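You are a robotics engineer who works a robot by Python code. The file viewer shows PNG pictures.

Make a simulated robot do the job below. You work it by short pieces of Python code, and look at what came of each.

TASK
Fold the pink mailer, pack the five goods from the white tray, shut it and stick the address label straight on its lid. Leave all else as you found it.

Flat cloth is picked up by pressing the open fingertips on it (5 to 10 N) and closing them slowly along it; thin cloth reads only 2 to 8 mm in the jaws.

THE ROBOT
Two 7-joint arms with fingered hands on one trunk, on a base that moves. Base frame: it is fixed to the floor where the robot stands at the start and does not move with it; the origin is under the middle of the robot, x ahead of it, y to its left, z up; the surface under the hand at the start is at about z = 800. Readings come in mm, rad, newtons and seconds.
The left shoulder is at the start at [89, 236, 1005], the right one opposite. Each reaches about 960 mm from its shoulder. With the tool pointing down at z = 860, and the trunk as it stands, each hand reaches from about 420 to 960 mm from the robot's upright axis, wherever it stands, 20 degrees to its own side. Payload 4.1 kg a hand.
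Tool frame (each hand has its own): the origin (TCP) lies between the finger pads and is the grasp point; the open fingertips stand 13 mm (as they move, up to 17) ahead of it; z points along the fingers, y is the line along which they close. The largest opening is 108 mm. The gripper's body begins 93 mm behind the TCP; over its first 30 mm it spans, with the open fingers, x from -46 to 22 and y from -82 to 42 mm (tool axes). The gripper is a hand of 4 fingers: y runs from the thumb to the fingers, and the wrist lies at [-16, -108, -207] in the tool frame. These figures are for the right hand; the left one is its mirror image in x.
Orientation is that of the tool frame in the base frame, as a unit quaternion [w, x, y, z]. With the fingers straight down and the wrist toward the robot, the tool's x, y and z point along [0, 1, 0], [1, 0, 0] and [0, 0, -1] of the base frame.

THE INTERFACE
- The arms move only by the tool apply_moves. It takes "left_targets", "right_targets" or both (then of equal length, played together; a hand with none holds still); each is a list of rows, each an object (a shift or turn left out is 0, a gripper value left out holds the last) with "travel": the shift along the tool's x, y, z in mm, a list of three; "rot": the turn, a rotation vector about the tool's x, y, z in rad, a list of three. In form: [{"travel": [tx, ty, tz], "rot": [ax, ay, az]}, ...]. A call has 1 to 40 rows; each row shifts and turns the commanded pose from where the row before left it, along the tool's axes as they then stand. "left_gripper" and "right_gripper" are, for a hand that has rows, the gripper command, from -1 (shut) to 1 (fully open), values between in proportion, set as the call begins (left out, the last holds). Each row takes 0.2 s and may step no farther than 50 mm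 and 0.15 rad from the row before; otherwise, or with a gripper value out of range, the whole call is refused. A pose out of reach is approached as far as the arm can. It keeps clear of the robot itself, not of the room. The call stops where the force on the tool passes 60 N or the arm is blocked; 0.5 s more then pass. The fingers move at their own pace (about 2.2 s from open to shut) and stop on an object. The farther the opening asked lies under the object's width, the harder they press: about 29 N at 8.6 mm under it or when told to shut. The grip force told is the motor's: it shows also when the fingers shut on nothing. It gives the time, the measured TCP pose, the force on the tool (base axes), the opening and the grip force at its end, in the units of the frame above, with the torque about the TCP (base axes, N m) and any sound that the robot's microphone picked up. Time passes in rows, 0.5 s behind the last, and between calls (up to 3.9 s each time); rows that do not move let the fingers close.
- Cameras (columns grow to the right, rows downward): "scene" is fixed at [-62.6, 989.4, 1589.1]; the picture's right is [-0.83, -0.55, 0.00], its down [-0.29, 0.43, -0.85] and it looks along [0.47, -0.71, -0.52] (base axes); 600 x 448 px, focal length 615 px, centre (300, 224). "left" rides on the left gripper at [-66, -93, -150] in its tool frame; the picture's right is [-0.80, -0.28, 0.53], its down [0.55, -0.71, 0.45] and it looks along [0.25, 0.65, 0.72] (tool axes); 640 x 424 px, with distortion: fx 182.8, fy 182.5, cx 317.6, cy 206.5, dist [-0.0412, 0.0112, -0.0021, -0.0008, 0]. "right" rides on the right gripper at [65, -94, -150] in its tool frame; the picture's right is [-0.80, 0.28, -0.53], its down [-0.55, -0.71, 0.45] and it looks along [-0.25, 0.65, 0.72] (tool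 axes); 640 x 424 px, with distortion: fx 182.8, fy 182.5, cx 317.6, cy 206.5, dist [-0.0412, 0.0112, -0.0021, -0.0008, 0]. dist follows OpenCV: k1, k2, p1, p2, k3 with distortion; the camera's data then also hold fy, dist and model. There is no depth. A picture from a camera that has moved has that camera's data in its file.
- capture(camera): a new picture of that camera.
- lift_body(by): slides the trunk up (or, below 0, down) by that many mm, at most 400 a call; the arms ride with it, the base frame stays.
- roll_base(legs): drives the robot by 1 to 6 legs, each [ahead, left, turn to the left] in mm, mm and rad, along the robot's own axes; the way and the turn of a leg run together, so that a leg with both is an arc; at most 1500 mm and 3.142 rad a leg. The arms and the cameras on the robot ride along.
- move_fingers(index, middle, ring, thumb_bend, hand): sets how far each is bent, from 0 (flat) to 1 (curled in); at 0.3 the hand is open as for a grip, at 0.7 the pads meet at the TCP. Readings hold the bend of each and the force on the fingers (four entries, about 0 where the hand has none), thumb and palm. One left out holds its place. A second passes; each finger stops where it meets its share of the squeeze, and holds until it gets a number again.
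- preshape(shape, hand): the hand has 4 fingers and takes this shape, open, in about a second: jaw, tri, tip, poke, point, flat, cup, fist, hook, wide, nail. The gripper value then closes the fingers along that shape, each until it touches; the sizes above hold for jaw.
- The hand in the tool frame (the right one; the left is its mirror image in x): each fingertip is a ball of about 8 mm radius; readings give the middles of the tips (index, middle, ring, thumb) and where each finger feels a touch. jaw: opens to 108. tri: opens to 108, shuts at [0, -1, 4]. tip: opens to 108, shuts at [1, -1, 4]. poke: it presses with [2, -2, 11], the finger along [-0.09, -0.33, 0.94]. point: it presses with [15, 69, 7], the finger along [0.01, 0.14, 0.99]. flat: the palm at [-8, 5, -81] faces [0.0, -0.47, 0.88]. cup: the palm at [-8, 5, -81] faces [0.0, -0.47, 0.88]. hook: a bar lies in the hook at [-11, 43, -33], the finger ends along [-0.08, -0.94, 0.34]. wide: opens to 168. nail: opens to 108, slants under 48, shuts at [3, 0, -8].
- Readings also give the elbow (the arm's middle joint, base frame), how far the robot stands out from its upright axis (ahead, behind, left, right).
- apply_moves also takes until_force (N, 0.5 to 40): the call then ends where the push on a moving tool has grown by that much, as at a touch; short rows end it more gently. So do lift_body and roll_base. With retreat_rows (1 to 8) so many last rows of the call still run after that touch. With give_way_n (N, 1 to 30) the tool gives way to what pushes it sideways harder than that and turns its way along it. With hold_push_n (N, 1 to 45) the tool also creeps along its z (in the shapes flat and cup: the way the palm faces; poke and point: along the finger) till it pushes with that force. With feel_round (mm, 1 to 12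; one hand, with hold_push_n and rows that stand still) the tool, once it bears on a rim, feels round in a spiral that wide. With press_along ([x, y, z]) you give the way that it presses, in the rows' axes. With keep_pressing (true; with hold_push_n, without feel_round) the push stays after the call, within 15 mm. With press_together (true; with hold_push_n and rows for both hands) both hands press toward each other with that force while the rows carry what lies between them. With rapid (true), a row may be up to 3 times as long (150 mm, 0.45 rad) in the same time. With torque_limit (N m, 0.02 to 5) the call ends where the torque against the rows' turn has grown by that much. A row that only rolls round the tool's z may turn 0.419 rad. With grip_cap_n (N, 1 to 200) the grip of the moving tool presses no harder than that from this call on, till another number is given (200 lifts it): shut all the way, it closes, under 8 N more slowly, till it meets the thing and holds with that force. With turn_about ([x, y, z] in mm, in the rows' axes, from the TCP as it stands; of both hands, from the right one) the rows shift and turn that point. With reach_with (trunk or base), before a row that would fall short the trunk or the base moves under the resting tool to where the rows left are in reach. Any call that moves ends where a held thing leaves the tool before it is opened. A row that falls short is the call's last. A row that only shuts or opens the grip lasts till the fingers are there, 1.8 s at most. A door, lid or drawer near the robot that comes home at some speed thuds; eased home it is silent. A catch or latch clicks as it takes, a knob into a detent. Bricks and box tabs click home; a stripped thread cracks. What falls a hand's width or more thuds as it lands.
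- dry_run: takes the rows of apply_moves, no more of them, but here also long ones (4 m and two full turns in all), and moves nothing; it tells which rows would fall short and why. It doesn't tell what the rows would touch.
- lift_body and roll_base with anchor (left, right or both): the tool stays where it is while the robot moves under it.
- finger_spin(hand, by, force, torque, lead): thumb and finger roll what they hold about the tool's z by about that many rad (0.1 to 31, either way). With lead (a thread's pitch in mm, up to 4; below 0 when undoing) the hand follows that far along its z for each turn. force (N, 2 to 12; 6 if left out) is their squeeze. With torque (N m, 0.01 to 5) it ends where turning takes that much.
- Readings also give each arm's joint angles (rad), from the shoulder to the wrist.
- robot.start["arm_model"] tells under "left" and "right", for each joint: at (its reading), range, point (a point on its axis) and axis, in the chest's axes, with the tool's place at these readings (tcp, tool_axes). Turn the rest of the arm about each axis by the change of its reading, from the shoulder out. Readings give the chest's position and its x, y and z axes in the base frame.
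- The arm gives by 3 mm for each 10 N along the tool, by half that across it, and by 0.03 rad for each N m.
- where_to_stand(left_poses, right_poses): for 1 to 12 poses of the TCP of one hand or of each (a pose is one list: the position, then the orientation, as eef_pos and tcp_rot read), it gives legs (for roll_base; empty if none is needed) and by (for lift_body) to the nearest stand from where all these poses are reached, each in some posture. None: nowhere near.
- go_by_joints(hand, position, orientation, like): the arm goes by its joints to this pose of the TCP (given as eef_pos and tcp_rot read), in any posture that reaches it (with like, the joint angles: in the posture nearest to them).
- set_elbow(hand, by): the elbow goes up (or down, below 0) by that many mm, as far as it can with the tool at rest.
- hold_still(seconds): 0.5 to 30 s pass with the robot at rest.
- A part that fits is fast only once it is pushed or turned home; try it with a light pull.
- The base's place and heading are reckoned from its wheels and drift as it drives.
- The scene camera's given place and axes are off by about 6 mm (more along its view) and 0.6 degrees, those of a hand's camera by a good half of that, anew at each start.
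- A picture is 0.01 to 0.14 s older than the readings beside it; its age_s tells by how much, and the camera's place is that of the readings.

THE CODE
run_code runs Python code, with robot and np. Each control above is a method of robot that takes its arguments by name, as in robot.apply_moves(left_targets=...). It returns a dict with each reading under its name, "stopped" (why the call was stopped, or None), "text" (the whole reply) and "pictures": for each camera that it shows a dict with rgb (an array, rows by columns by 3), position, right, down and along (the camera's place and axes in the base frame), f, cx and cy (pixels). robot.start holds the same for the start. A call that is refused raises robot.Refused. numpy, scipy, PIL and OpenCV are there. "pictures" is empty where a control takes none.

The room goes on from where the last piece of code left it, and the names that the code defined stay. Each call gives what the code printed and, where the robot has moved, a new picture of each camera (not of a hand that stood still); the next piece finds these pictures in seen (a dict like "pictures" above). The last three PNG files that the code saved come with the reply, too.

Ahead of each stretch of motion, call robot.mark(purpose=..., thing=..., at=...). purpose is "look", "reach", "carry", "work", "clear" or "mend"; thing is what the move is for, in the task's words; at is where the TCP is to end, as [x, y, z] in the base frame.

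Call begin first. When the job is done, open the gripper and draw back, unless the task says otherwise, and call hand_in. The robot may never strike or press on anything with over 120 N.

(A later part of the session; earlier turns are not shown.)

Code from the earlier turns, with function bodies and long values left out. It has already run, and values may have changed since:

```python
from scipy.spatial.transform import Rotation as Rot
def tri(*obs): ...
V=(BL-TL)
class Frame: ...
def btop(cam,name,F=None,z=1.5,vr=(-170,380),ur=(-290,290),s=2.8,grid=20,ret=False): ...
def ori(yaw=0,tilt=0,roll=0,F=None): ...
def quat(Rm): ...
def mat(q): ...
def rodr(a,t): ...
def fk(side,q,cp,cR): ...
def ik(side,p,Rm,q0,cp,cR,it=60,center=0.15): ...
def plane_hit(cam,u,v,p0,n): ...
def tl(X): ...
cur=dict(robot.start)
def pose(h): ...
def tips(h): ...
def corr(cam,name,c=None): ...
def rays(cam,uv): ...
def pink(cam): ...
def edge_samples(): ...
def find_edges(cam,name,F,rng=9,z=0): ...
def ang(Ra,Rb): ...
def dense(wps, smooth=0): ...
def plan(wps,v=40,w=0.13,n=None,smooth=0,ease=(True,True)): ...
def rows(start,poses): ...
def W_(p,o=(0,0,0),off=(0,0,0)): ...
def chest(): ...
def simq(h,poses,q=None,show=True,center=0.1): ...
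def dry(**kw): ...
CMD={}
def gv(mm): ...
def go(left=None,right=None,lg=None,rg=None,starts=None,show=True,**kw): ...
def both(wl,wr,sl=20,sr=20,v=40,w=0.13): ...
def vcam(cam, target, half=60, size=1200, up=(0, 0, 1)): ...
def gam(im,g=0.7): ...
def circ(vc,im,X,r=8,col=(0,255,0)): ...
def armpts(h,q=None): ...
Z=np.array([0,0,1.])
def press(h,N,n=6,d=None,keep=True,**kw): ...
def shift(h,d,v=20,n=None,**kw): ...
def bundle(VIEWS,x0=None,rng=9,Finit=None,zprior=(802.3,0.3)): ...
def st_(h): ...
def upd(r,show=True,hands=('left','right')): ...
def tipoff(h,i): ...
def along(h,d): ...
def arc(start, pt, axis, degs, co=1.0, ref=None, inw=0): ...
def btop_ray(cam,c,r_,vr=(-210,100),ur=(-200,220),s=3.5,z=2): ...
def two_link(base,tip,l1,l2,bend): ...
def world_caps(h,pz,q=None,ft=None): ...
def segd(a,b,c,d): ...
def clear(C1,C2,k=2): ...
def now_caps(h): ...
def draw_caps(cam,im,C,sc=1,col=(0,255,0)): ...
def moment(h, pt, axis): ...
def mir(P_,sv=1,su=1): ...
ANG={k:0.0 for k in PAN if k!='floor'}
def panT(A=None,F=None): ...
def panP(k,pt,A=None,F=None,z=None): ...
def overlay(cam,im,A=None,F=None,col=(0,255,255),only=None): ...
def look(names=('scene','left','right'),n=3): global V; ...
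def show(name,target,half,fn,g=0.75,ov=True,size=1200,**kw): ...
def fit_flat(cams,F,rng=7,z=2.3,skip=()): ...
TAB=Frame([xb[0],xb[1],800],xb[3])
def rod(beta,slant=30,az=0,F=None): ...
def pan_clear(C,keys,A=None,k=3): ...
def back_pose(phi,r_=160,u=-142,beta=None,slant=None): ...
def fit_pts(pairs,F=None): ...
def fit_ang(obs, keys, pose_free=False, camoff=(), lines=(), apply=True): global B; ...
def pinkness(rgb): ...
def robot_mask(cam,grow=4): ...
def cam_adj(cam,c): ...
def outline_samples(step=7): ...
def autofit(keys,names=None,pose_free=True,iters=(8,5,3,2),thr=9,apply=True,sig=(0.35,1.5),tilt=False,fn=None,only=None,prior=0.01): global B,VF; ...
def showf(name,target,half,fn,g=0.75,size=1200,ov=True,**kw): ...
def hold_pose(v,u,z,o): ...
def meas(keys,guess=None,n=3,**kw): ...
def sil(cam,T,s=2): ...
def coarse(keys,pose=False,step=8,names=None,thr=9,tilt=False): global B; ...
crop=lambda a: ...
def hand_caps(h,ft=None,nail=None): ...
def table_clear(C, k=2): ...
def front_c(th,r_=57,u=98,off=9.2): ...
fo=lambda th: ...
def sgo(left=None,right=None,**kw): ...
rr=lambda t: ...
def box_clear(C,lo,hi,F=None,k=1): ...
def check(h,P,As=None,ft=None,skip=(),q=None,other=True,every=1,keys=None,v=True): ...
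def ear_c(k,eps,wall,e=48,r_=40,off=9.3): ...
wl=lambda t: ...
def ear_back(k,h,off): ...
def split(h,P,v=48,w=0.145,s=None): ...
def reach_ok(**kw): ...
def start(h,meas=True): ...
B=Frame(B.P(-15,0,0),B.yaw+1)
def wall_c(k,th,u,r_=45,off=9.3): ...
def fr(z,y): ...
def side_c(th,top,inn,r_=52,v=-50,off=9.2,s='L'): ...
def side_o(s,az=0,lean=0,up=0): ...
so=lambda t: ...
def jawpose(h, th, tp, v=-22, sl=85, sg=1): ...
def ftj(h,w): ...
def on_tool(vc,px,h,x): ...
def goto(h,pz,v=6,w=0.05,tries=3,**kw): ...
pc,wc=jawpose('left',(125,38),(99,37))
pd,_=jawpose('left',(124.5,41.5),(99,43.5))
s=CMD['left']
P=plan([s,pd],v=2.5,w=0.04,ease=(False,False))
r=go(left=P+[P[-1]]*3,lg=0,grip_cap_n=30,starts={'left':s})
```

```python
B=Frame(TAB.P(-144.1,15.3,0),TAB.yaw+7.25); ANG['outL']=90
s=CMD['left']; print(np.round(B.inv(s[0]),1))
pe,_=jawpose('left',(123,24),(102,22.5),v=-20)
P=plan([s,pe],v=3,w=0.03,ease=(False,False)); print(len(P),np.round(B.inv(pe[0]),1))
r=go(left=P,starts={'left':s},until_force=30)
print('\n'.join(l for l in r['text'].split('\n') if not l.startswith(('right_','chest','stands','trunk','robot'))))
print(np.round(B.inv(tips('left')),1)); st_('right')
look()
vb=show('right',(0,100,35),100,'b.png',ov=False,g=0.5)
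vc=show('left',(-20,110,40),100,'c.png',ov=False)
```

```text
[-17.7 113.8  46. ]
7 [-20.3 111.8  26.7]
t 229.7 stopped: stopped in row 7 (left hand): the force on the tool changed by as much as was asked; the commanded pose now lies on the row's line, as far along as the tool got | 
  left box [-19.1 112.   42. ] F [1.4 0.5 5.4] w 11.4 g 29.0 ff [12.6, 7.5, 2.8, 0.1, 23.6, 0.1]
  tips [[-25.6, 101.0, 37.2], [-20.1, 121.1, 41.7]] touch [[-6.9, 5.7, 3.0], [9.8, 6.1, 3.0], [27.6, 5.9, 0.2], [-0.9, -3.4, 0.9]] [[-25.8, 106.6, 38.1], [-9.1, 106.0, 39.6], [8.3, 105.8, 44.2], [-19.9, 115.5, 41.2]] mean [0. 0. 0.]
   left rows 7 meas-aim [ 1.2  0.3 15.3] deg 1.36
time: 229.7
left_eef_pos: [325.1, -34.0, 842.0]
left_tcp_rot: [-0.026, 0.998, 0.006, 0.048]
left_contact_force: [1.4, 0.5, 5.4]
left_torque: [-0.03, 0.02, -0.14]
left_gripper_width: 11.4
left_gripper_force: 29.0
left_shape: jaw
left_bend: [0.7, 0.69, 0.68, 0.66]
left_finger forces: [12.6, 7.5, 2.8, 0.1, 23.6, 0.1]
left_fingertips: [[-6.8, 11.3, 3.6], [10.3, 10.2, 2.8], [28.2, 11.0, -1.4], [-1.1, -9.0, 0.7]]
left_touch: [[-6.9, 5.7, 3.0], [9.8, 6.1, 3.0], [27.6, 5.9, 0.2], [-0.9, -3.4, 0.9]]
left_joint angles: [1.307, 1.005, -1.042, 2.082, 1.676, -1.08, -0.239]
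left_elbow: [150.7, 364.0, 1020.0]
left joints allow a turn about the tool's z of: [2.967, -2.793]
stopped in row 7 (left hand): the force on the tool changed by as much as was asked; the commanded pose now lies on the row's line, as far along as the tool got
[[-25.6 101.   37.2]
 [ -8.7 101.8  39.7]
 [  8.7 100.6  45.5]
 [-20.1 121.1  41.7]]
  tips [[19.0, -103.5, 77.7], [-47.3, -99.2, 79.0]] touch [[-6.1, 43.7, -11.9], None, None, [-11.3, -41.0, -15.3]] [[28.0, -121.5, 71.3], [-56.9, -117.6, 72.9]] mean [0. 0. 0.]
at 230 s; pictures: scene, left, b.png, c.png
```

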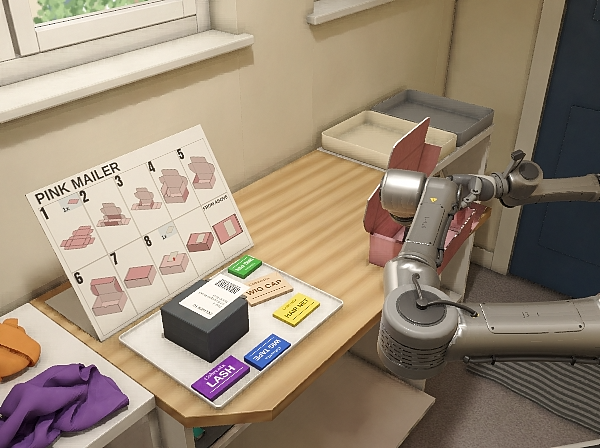

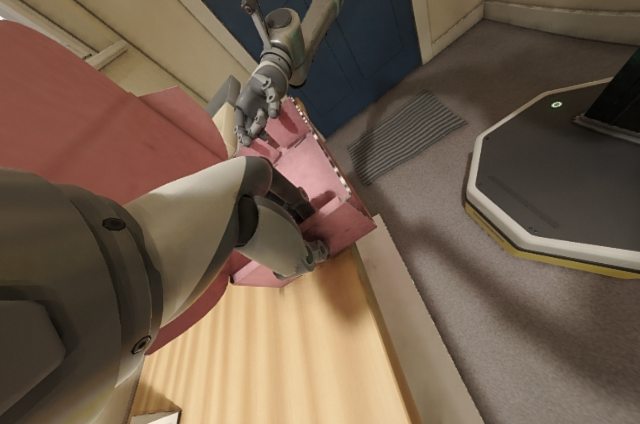

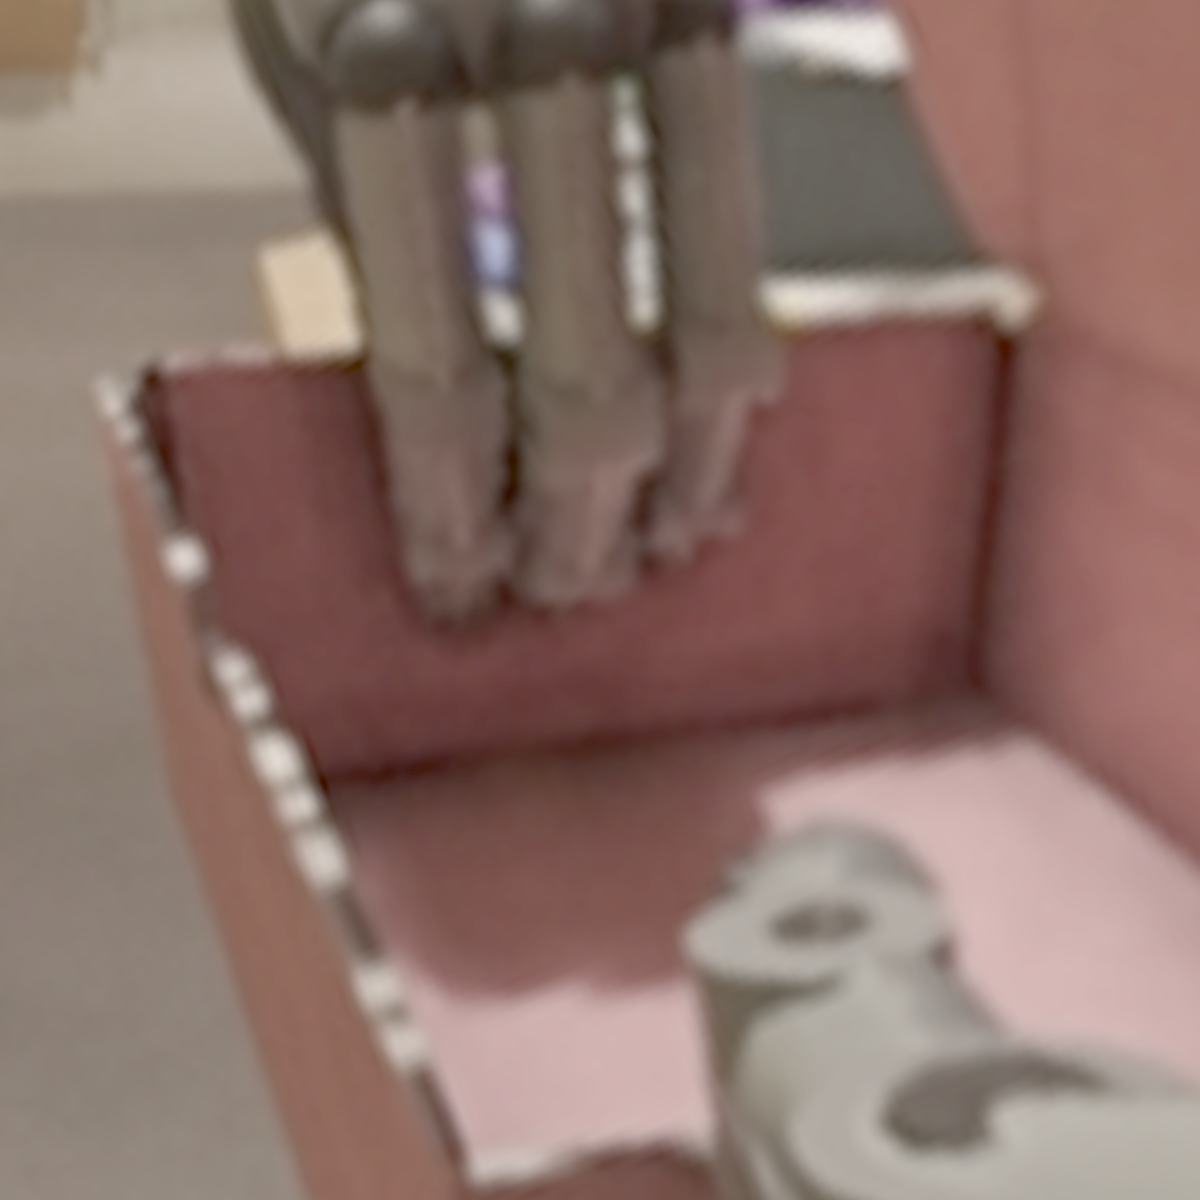

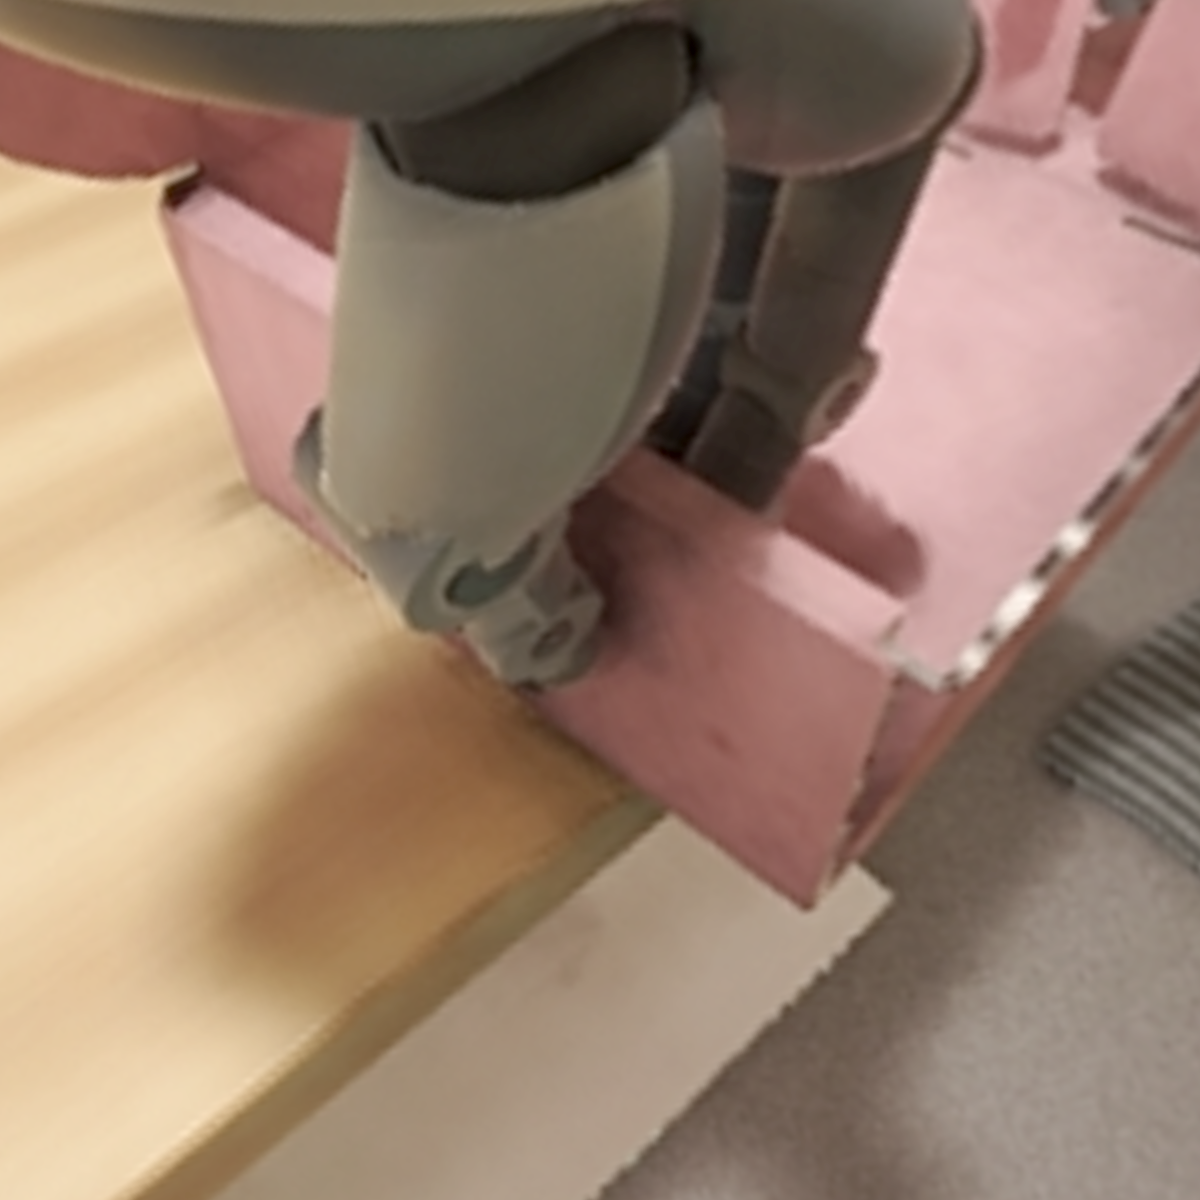

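```python
print(r['text'][-900:])
print([ (k,cur[k]) for k in cur if not k.startswith(('left_','right_','arm_model','text','pictures','chest'))])
```

```text
dth: 51.6
right_gripper_force: 0.2
right_shape: tip
right_bend: [0.51, 0.93, 0.95, 0.51]
right_finger forces: [1.0, 0.0, 0.0, 0.0, 1.4, 0.0]
right_fingertips: [[0.7, 32.7, 4.8], [-9.7, -4.2, -50.9], [-26.8, -8.3, -60.1], [-3.3, -33.6, 3.4]]
right_touch: [[-6.1, 43.7, -11.9], -, -, [-11.3, -41.0, -15.3]]
right_joint angles: [0.424, 1.098, -0.602, 1.927, -0.976, 0.201, -2.595]
right_elbow: [-40.9, -663.4, 841.6]
left joints allow a turn about the tool's z of: [2.967, -2.793]
trunk travel left (down, up): [-507.0, 433.0]
robot x, y, heading: [-247.8, -99.7, -0.019]
stands out: [643.0, 289.0, 541.0, 644.0]
chest position: [-245.0, -99.4, 998.8]
chest axes: [[0.9998, -0.0174, -0.0033], [0.0174, 0.9998, 0.0007], [0.0033, -0.0007, 1.0]]
stopped in row 7 (left hand): the force on the tool changed by as much as was asked; the commanded pose now lies on the row's line, as far along as the tool got
[('stopped', "stopped in row 7 (left hand): the force on the tool changed by as much as was asked; the commanded pose now lies on the row's line, as far along as the tool got"), ('time', 229.7), ('trunk travel left (down, up)', [-507.0, 433.0]), ('robot x, y, heading', [-247.8, -99.7, -0.019]), ('stands out', [643.0, 289.0, 541.0, 644.0]), ("left joints allow a turn about the tool's z of", [2.967, -2.793]), ("right joints allow a turn about the tool's z of", [6.283, -0.349]), ('stopped in row 4 (left hand)', "the force on the tool changed by as much as was asked; the commanded pose now lies on the row's line, as far along as the tool got"), ('stopped in row 12 (right hand)', "the force on the tool changed by as much as was asked; the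 commanded pose now lies on the row's line, as far along as the tool got"), ('stopped in row 11 (right hand)', "the force on the tool changed by as much as was asked; the commanded pose now lies on the row's line, as far along as the tool got"), ('stopped in row 6 (right hand)', "the force on the tool changed by as much as was asked; the commanded pose now lies on the row's line, as far along as the tool got"), ('stopped in row 2 (right hand)', 'the held thing left the tool; the commanded pose is now the measured one'), ('stopped in row 2 (left hand)', 'the held thing left the tool; the commanded pose is now the measured one'), ('stopped in row 8 (left hand)', 'the held thing left the tool; the commanded pose is now the measured one'), ('right hand out of reach, approached as far as the arm can', 'row 9 (row 9: joint 4 at its end (1 is at the shoulder); short by 25.0 mm and 0.087 rad)'), ('stopped in row 6 (left hand)', "the force on the tool changed by as much as was asked; the commanded pose now lies on the row's line, as far along as the tool got"), ('stopped in row 11 (left hand)', 'the held thing left the tool; the commanded pose is now the measured one'), ('taken', ''), ('stopped in row 7 (left hand)', "the force on the tool changed by as much as was asked; the commanded pose now lies on the row's line, as far along as the tool got")]
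at 230 s; pictures: none, as the robot has not moved
```

```python
look(n=10)
ANG.update(topL=90,inL=90,outL=90)
_=autofit(['front','back','lid','tuck','dustR','dustL'],names=['scene','right','left'],pose_free=True,iters=(8,5,3,2))
print(np.round(TAB.inv(B.o),1), round(B.yaw-TAB.yaw,2)); st_('left')
vc=showf('left',(-70,112,70),22,'c.png',ov=False)
va=showf('left',(72,112,72),25,'a.png',ov=False)
vb=showf('right',(0,108,5),85,'b.png',ov=False,g=0.4)
```

```text
{'front': (83.5, 0.5), 'back': (83.7, 0.7), 'lid': (15.4, 1.0), 'tuck': (0.4, 0.8), 'dustR': (25.0, 0.6), 'dustL': (1.2, 0.7)} pose [ 1.3  0.5 -0.1] n {'scene': 157, 'right': 217, 'left': 158} med 0.38
  cams {'scene': [-0.0, -0.0, -0.1, -0.0, 0.0, -0.0], 'right': [-0.3, 0.1, -0.2, 0.7, 0.7, -0.6], 'left': [-0.2, -0.0, 0.3, -0.2, 0.8, 0.4]}
[-142.9   15.9    0. ] 7.11
  tips [[-27.2, 100.5, 37.2], [-21.6, 120.6, 41.7]] touch [[-6.9, 5.7, 3.0], [9.8, 6.1, 3.0], [27.6, 5.9, 0.2], [-0.9, -3.4, 0.9]] [[-27.3, 106.1, 38.1], [-10.7, 105.5, 39.6], [6.8, 105.3, 44.2], [-21.5, 115.0, 41.2]] mean [0. 0. 0.]
at 230 s; pictures: c.png, a.png, b.png
```

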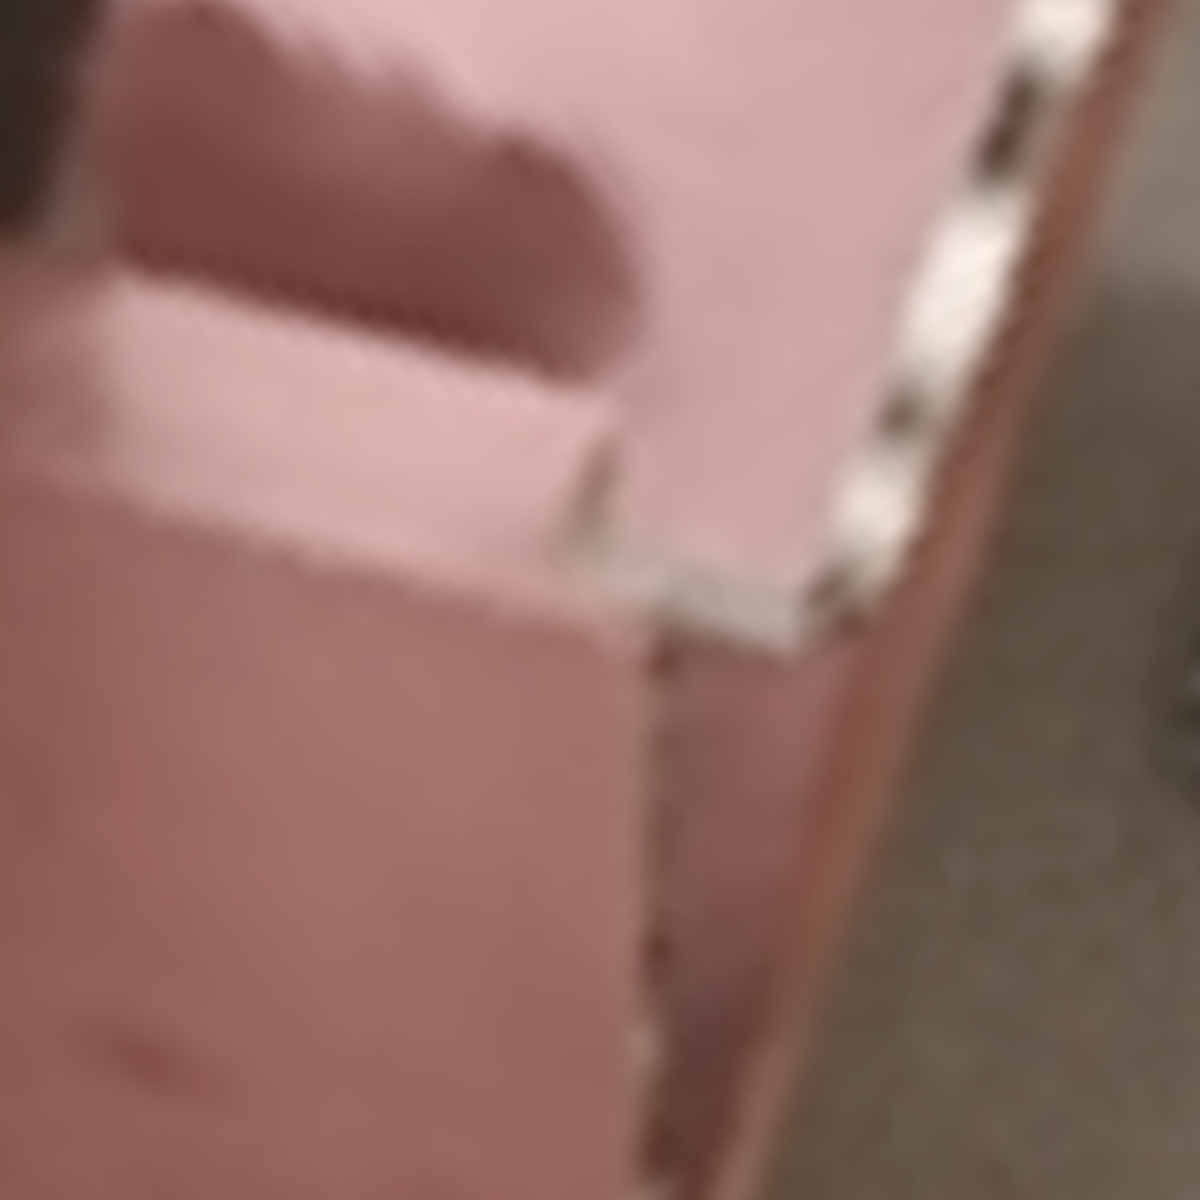

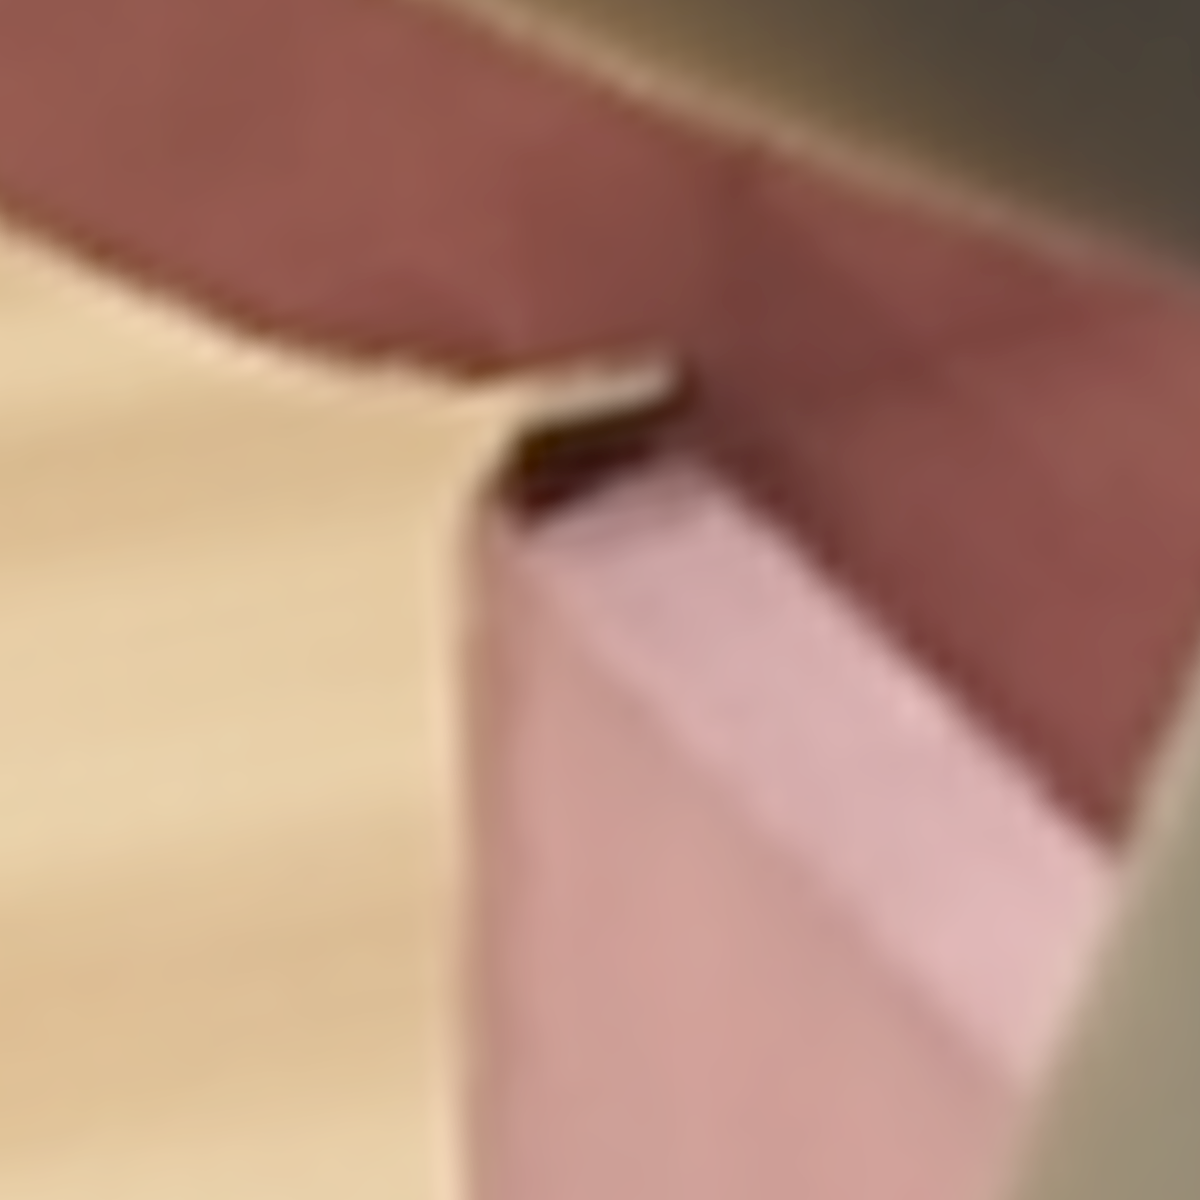

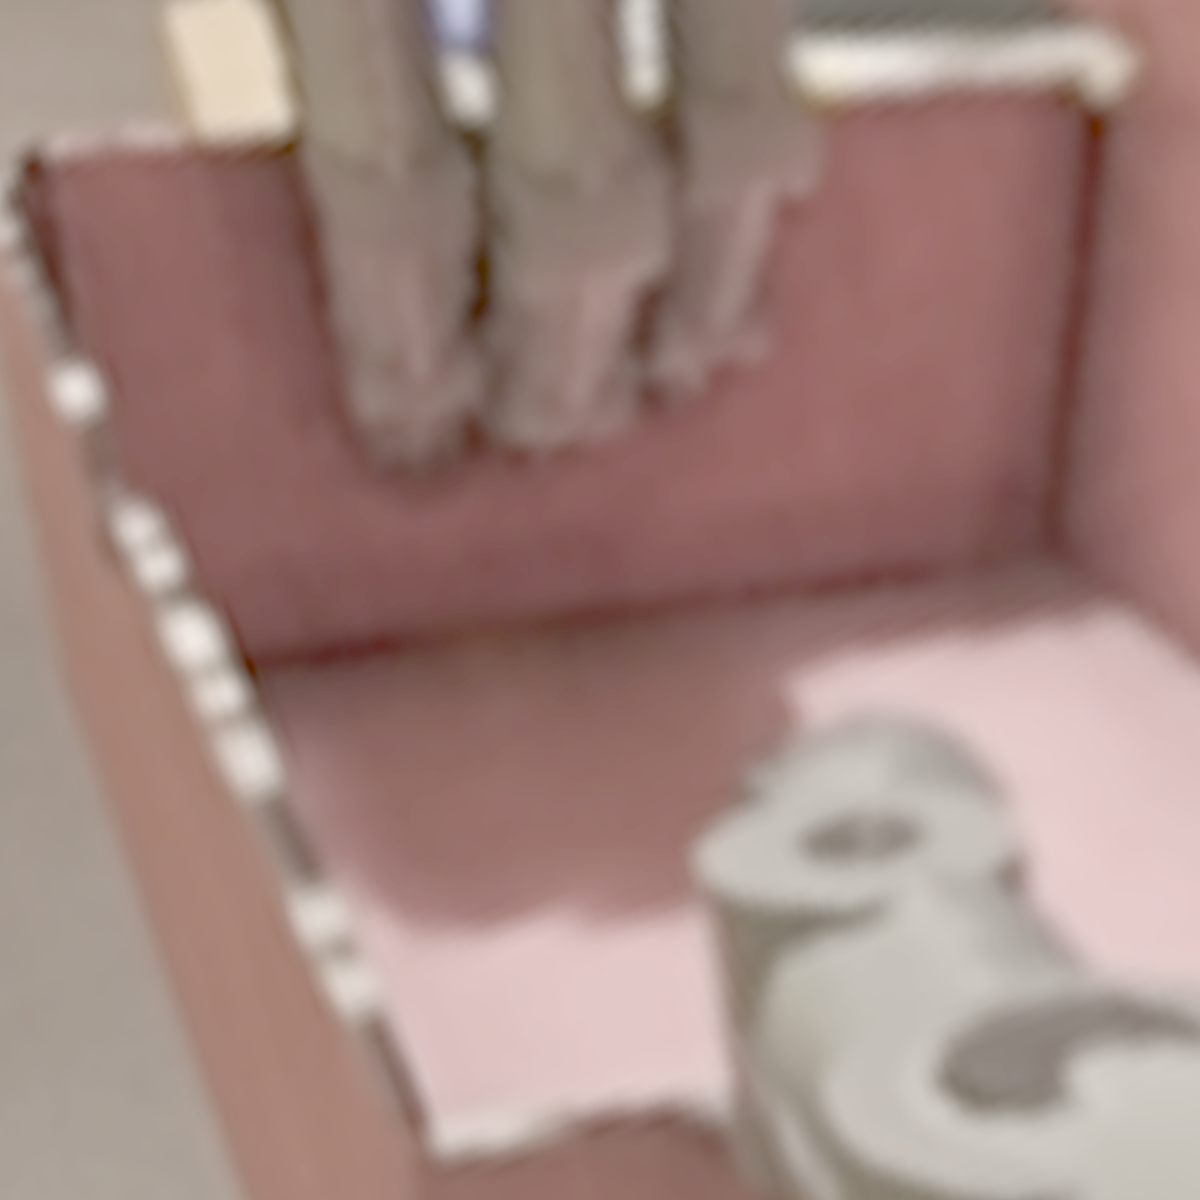

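```python
def snd(r):
    L=[l for l in r['text'].split('\n') if not l.startswith(('right_','left_','left joints','right joints','chest','stands out','trunk','robot x','time:'))]
    if L: print('TXT',L)
pf=(B.P(-20,112.5,20.5),jawpose('left',(123,20),(102,20.5),v=-20,sl=86)[0][1])
p0=pose('left'); print(np.round(B.inv(p0[0]),1))
P=[p0,p0]+plan([p0,pf],v=7,w=0.04,ease=(False,True)); print(len(P))
r=go(left=P,lg=22,until_force=12); snd(r)
print(np.round(B.inv(tips('left')),1),cur['left_fingertips'])
if r['stopped'] is None:
    r=go(left=[pf]*4,lg=0); snd(r)
    print(np.round(B.inv(tips('left')),1),cur['left_fingertips'])
look()
vb=show('right',(0,100,35),100,'b.png',ov=False,g=0.5)
```

```text
[-20.7 111.5  42. ]
6
t 231.4 stopped: None | 
  left box [-22.6 114.7  21.5] F [-0.  -0.2  0.7] w 20.1 g 0.1 ff [0.0, 0.1, 0.0, 0.0, 0.0, 0.0]
  tips [[-30.8, 96.7, 16.7], [-22.2, 133.5, 18.0]] touch None [] mean [0. 0. 0.]
   left rows 6 meas-aim [-2.6  2.2  1. ] deg 0.28
[[-30.8  96.7  16.7]
 [-13.9  95.1  19.2]
 [  5.8  96.3  23.6]
 [-22.2 133.5  18. ]] [[-8.6, 17.8, 4.7], [8.5, 19.5, 3.4], [28.4, 18.5, 0.2], [0.3, -18.9, 3.1]]
t 232.7 stopped: None | 
  left box [-18.4 111.8  20. ] F [-0.1 -1.2 -0.8] w 3.7 g 29.1 ff [19.0, 7.1, 4.0, 0.1, 29.2, 0.0]
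  tips [[-30.3, 102.7, 15.1], [-19.0, 121.8, 16.9]] touch [[-11.6, 4.3, 3.7], [8.8, 4.5, 2.7], [26.2, 4.7, 0.3], [-1.2, -5.5, 2.8]] [[-29.7, 107.3, 15.7], [-9.4, 107.3, 18.0], [7.8, 107.2, 21.5], [-19.4, 117.2, 17.0]] mean [ 0.12 -1.08  0.2 ]
   left rows 4 meas-aim [ 1.6 -0.7 -0.5] deg 0.28
[[-30.3 102.7  15.1]
 [ -9.6 101.   16.1]
 [  8.6 102.   22.5]
 [-19.  121.8  16.9]] [[-12.3, 8.9, 4.3], [8.5, 10.7, 4.7], [27.0, 9.9, -0.5], [-0.8, -10.1, 2.8]]
at 233 s; pictures: scene, left, b.png
```

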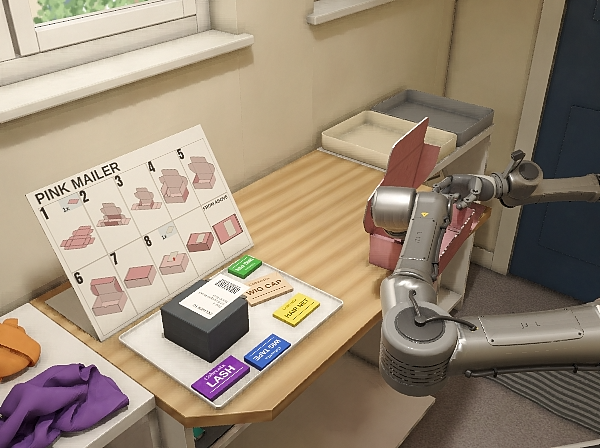

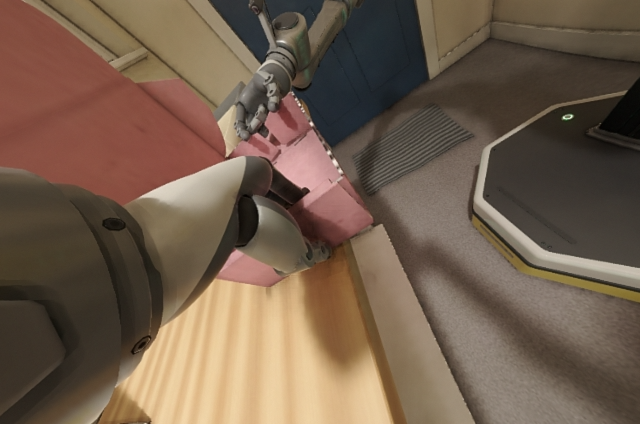

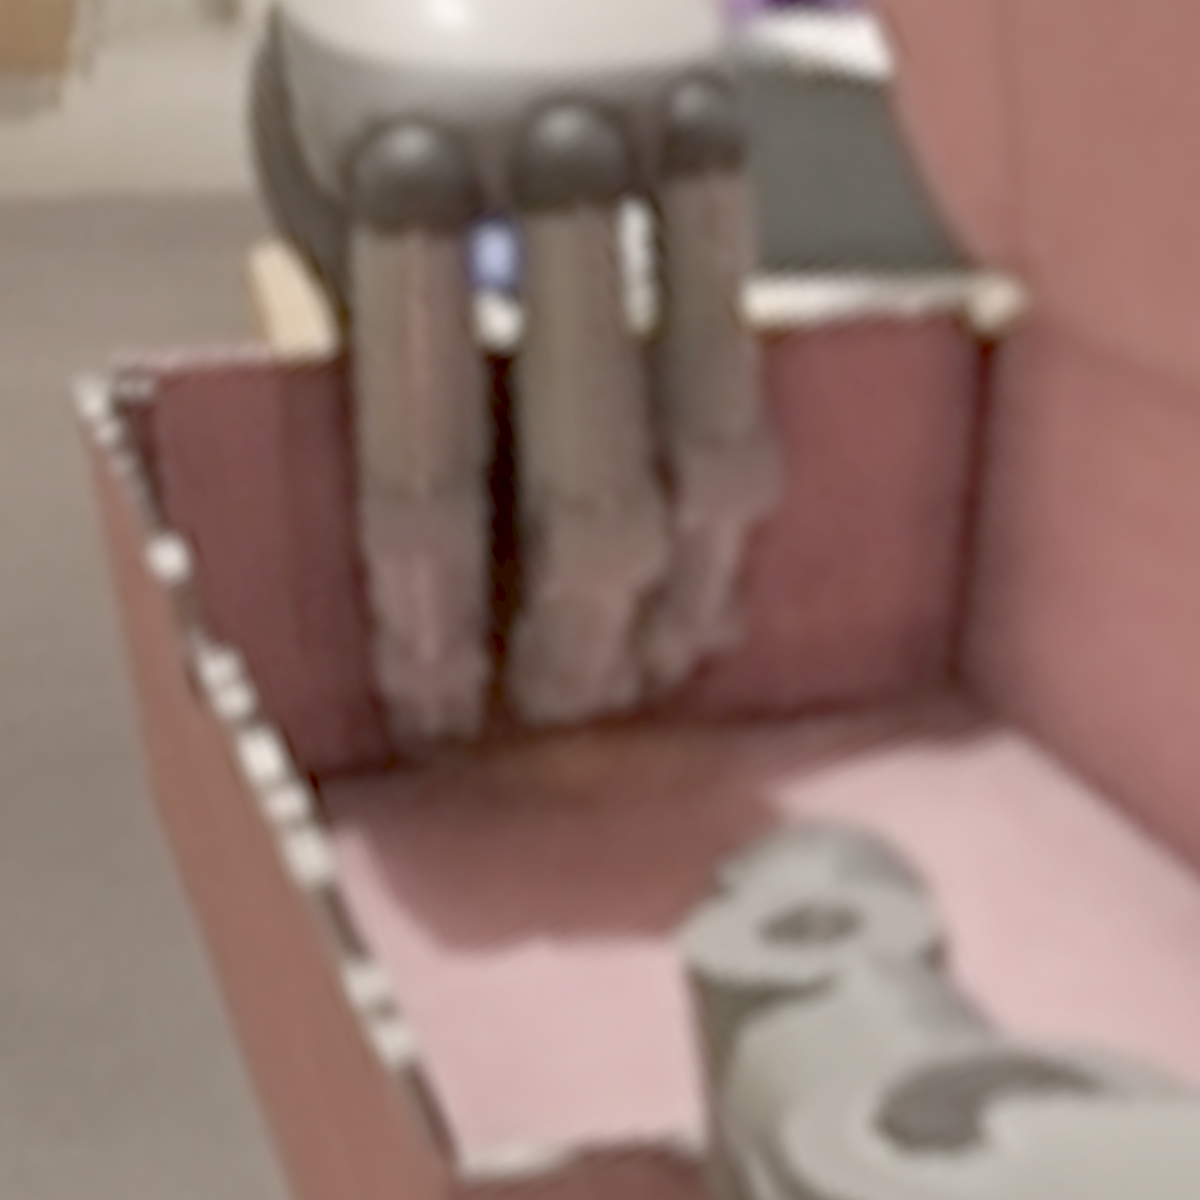

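```python
look(n=10)
_=autofit(['front','back','lid','tuck','dustR','dustL'],names=['scene','right','left'],pose_free=True,iters=(8,5,3,2),tilt=True)
print(np.round(TAB.inv(B.o),1), round(B.yaw-TAB.yaw,2)); st_('left'); st_('right')
print('camL',np.round(B.inv(V['left']['position']),1),'camR',np.round(B.inv(V['right']['position']),1))
vc=showf('left',(-60,112,50),60,'c.png',ov=True)
va=showf('scene',(20,112,50),80,'a.png',ov=True)
vb=showf('right',(-50,108,60),45,'b.png',ov=True,g=0.5)
```

```text
{'front': (83.6, 0.5), 'back': (84.6, 0.7), 'lid': (14.8, 0.9), 'tuck': (0.6, 0.8), 'dustR': (25.2, 0.6), 'dustL': (0.3, 0.8)} pose [-1.3  2.8  0.5  3.4  0.5  0.8] n {'scene': 177, 'right': 216, 'left': 126} med 0.37
  cams {'scene': [0.0, -0.0, -0.1, 0.0, 0.0, -0.0], 'right': [-0.2, -0.2, -0.1, -0.0, 0.6, -0.7], 'left': [0.0, 0.0, 0.1, -0.7, 0.6, 0.1]}
[-144.5   18.6    3.4] 7.66
  tips [[-28.3, 100.2, 10.6], [-16.8, 119.2, 12.3]] touch [[-11.6, 4.3, 3.7], [8.8, 4.5, 2.7], [26.2, 4.7, 0.3], [-1.2, -5.5, 2.8]] [[-27.6, 104.9, 11.1], [-7.4, 104.6, 13.7], [9.8, 104.4, 17.5], [-17.2, 114.6, 12.5]] mean [ 0.1  -1.08  0.21]
  tips [[17.7, -107.5, 75.3], [-49.0, -101.4, 75.6]] touch [[-6.1, 44.7, -9.5], None, None, [-10.8, -41.1, -15.8]] [[27.4, -122.1, 69.2], [-58.8, -120.2, 70.1]] mean [-0.31 -0.31  2.98]
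camL [-92.9 209.3 158.6] camR [-115.4 -248.1  160.3]
at 233 s; pictures: c.png, a.png, b.png
```

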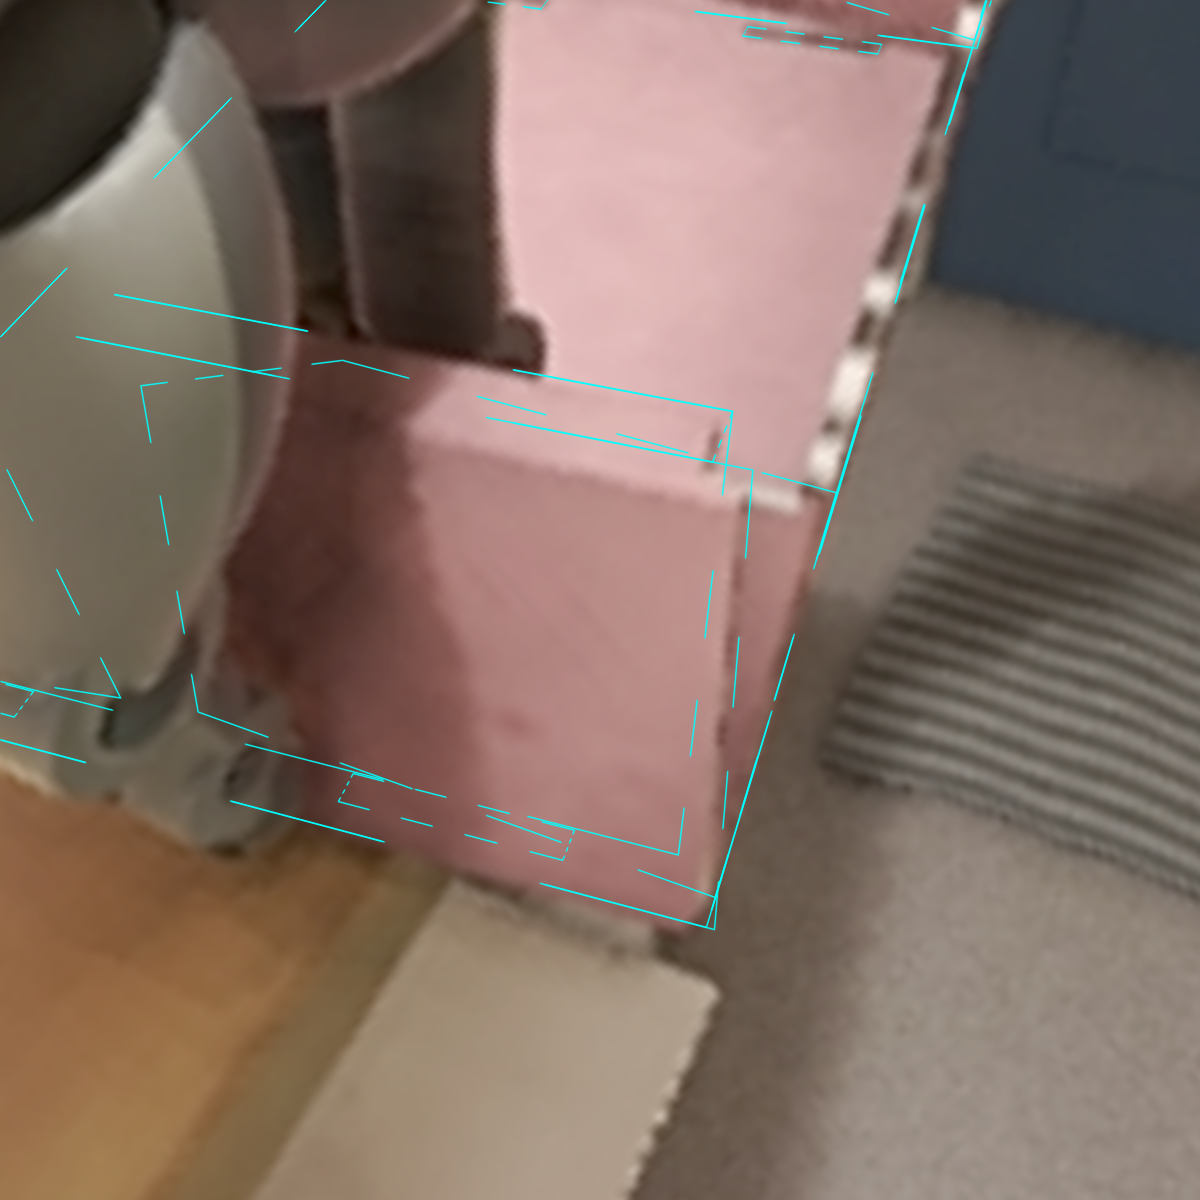

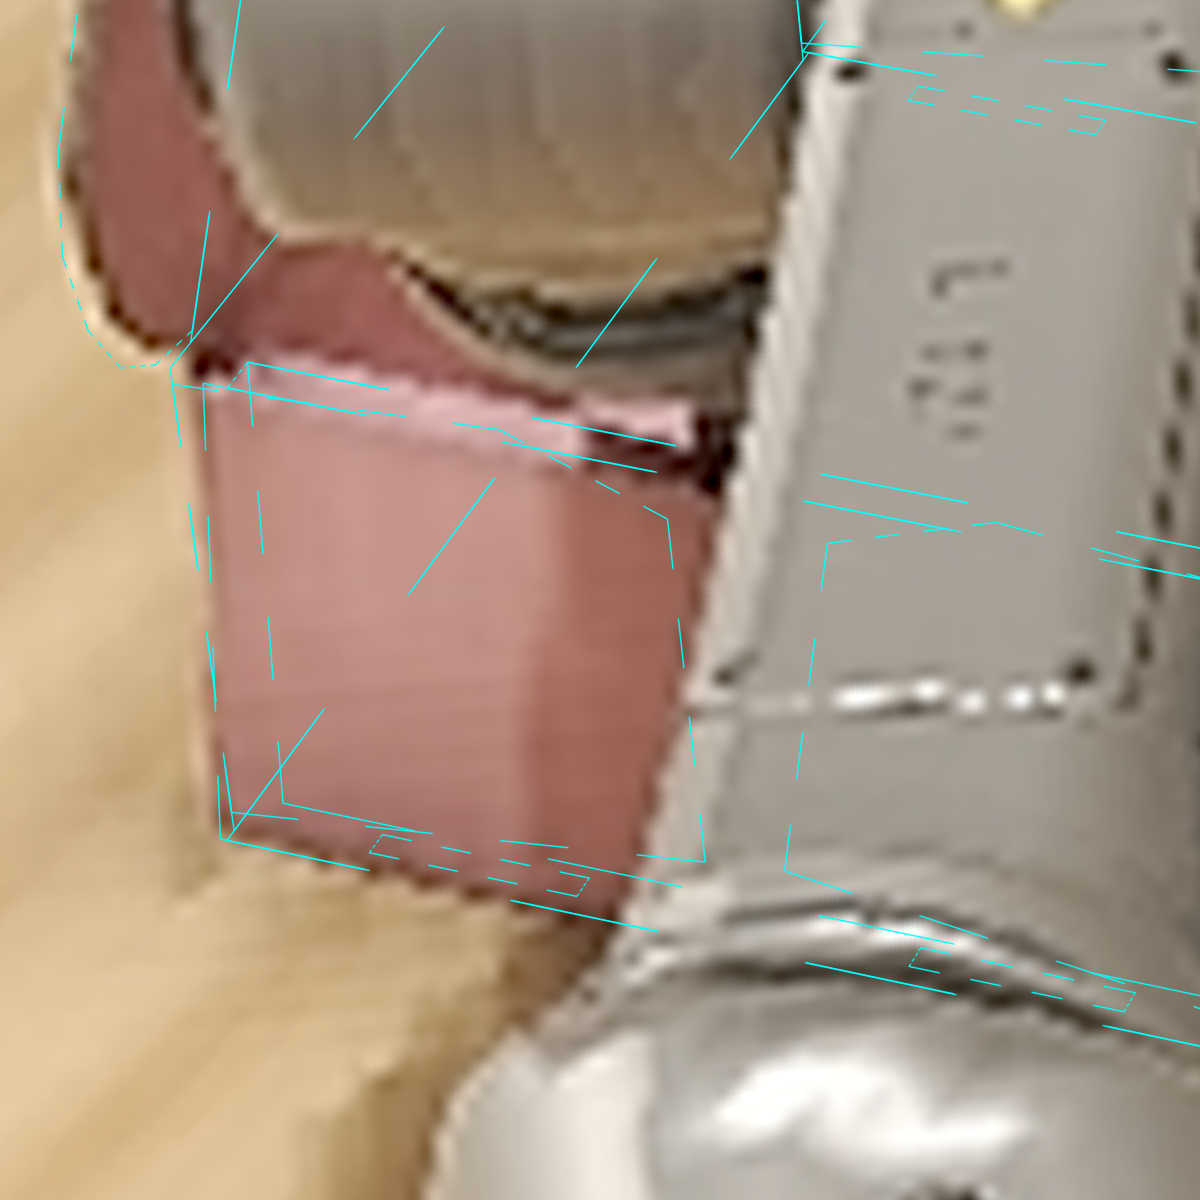

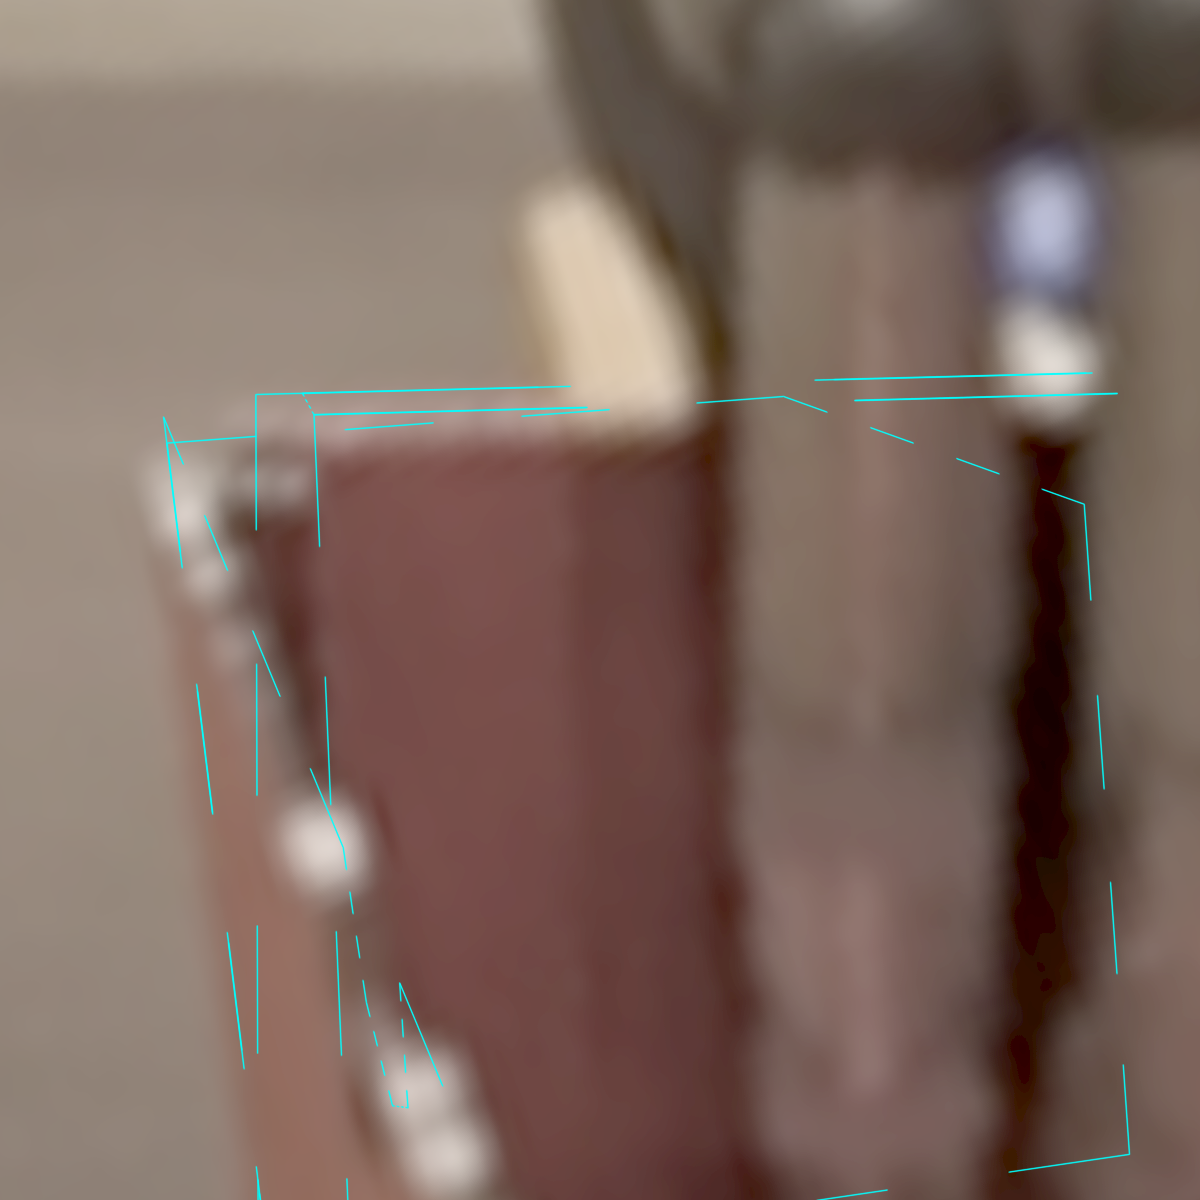

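```python
B=Frame(TAB.P(-143.6,16.4,0),TAB.yaw+7.3)
p,Rm=pose('left')
def rotv(Rm,ax,deg): return Rot.from_rotvec(B.R@np.array(ax,float)*np.radians(deg)).as_matrix()@Rm
# rotation about +v by +deg lifts the +u side (thumb) and lowers the fingers
P=[(p,rotv(Rm,(1,0,0),d)) for d in (1.5,3,4.5,6,6,6,6,6)]
assert reach_ok(left=P)
r=go(left=P,hold_push_n=25,press_along=[float(a) for a in Rm.T@(-Z)]); snd(r)
print(np.round(B.inv(tips('left')),1),cur['left_fingertips'],cur['left_torque'])
r2=robot.capture(camera='right'); print(r2['text'][:300])
```

```text
t 234.8 stopped: None | heard: click, click
  left box [-17.1 110.2  19. ] F [-4.   0.8 25.1] w 3.1 g 28.8 ff [18.8, 9.4, 4.0, 0.1, 32.9, 0.0]
  tips [[-26.8, 102.3, 14.0], [-18.0, 121.3, 16.5]] touch [[-9.8, 4.5, 4.3], [9.4, 3.5, 4.2], [26.4, 2.7, -0.2], [-1.1, -5.8, 2.0]] [[-26.6, 106.1, 13.7], [-7.4, 106.9, 15.3], [9.2, 107.2, 20.9], [-18.0, 116.1, 17.3]] mean [-2.52  1.31 24.85]
   left rows 8 meas-aim [ 0.3 -1.1 -1. ] deg 0.66
TXT ['heard: click, click']
[[-26.8 102.3  14. ]
 [ -7.4 102.   16.2]
 [  9.4 101.9  21.4]
 [-18.  121.3  16.5]] [[-10.0, 8.2, 3.7], [9.5, 8.3, 2.9], [26.7, 8.0, -1.0], [-1.2, -10.9, 3.2]] [-0.03, 0.05, -0.02]
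taken
at 235 s; pictures: scene, left
```

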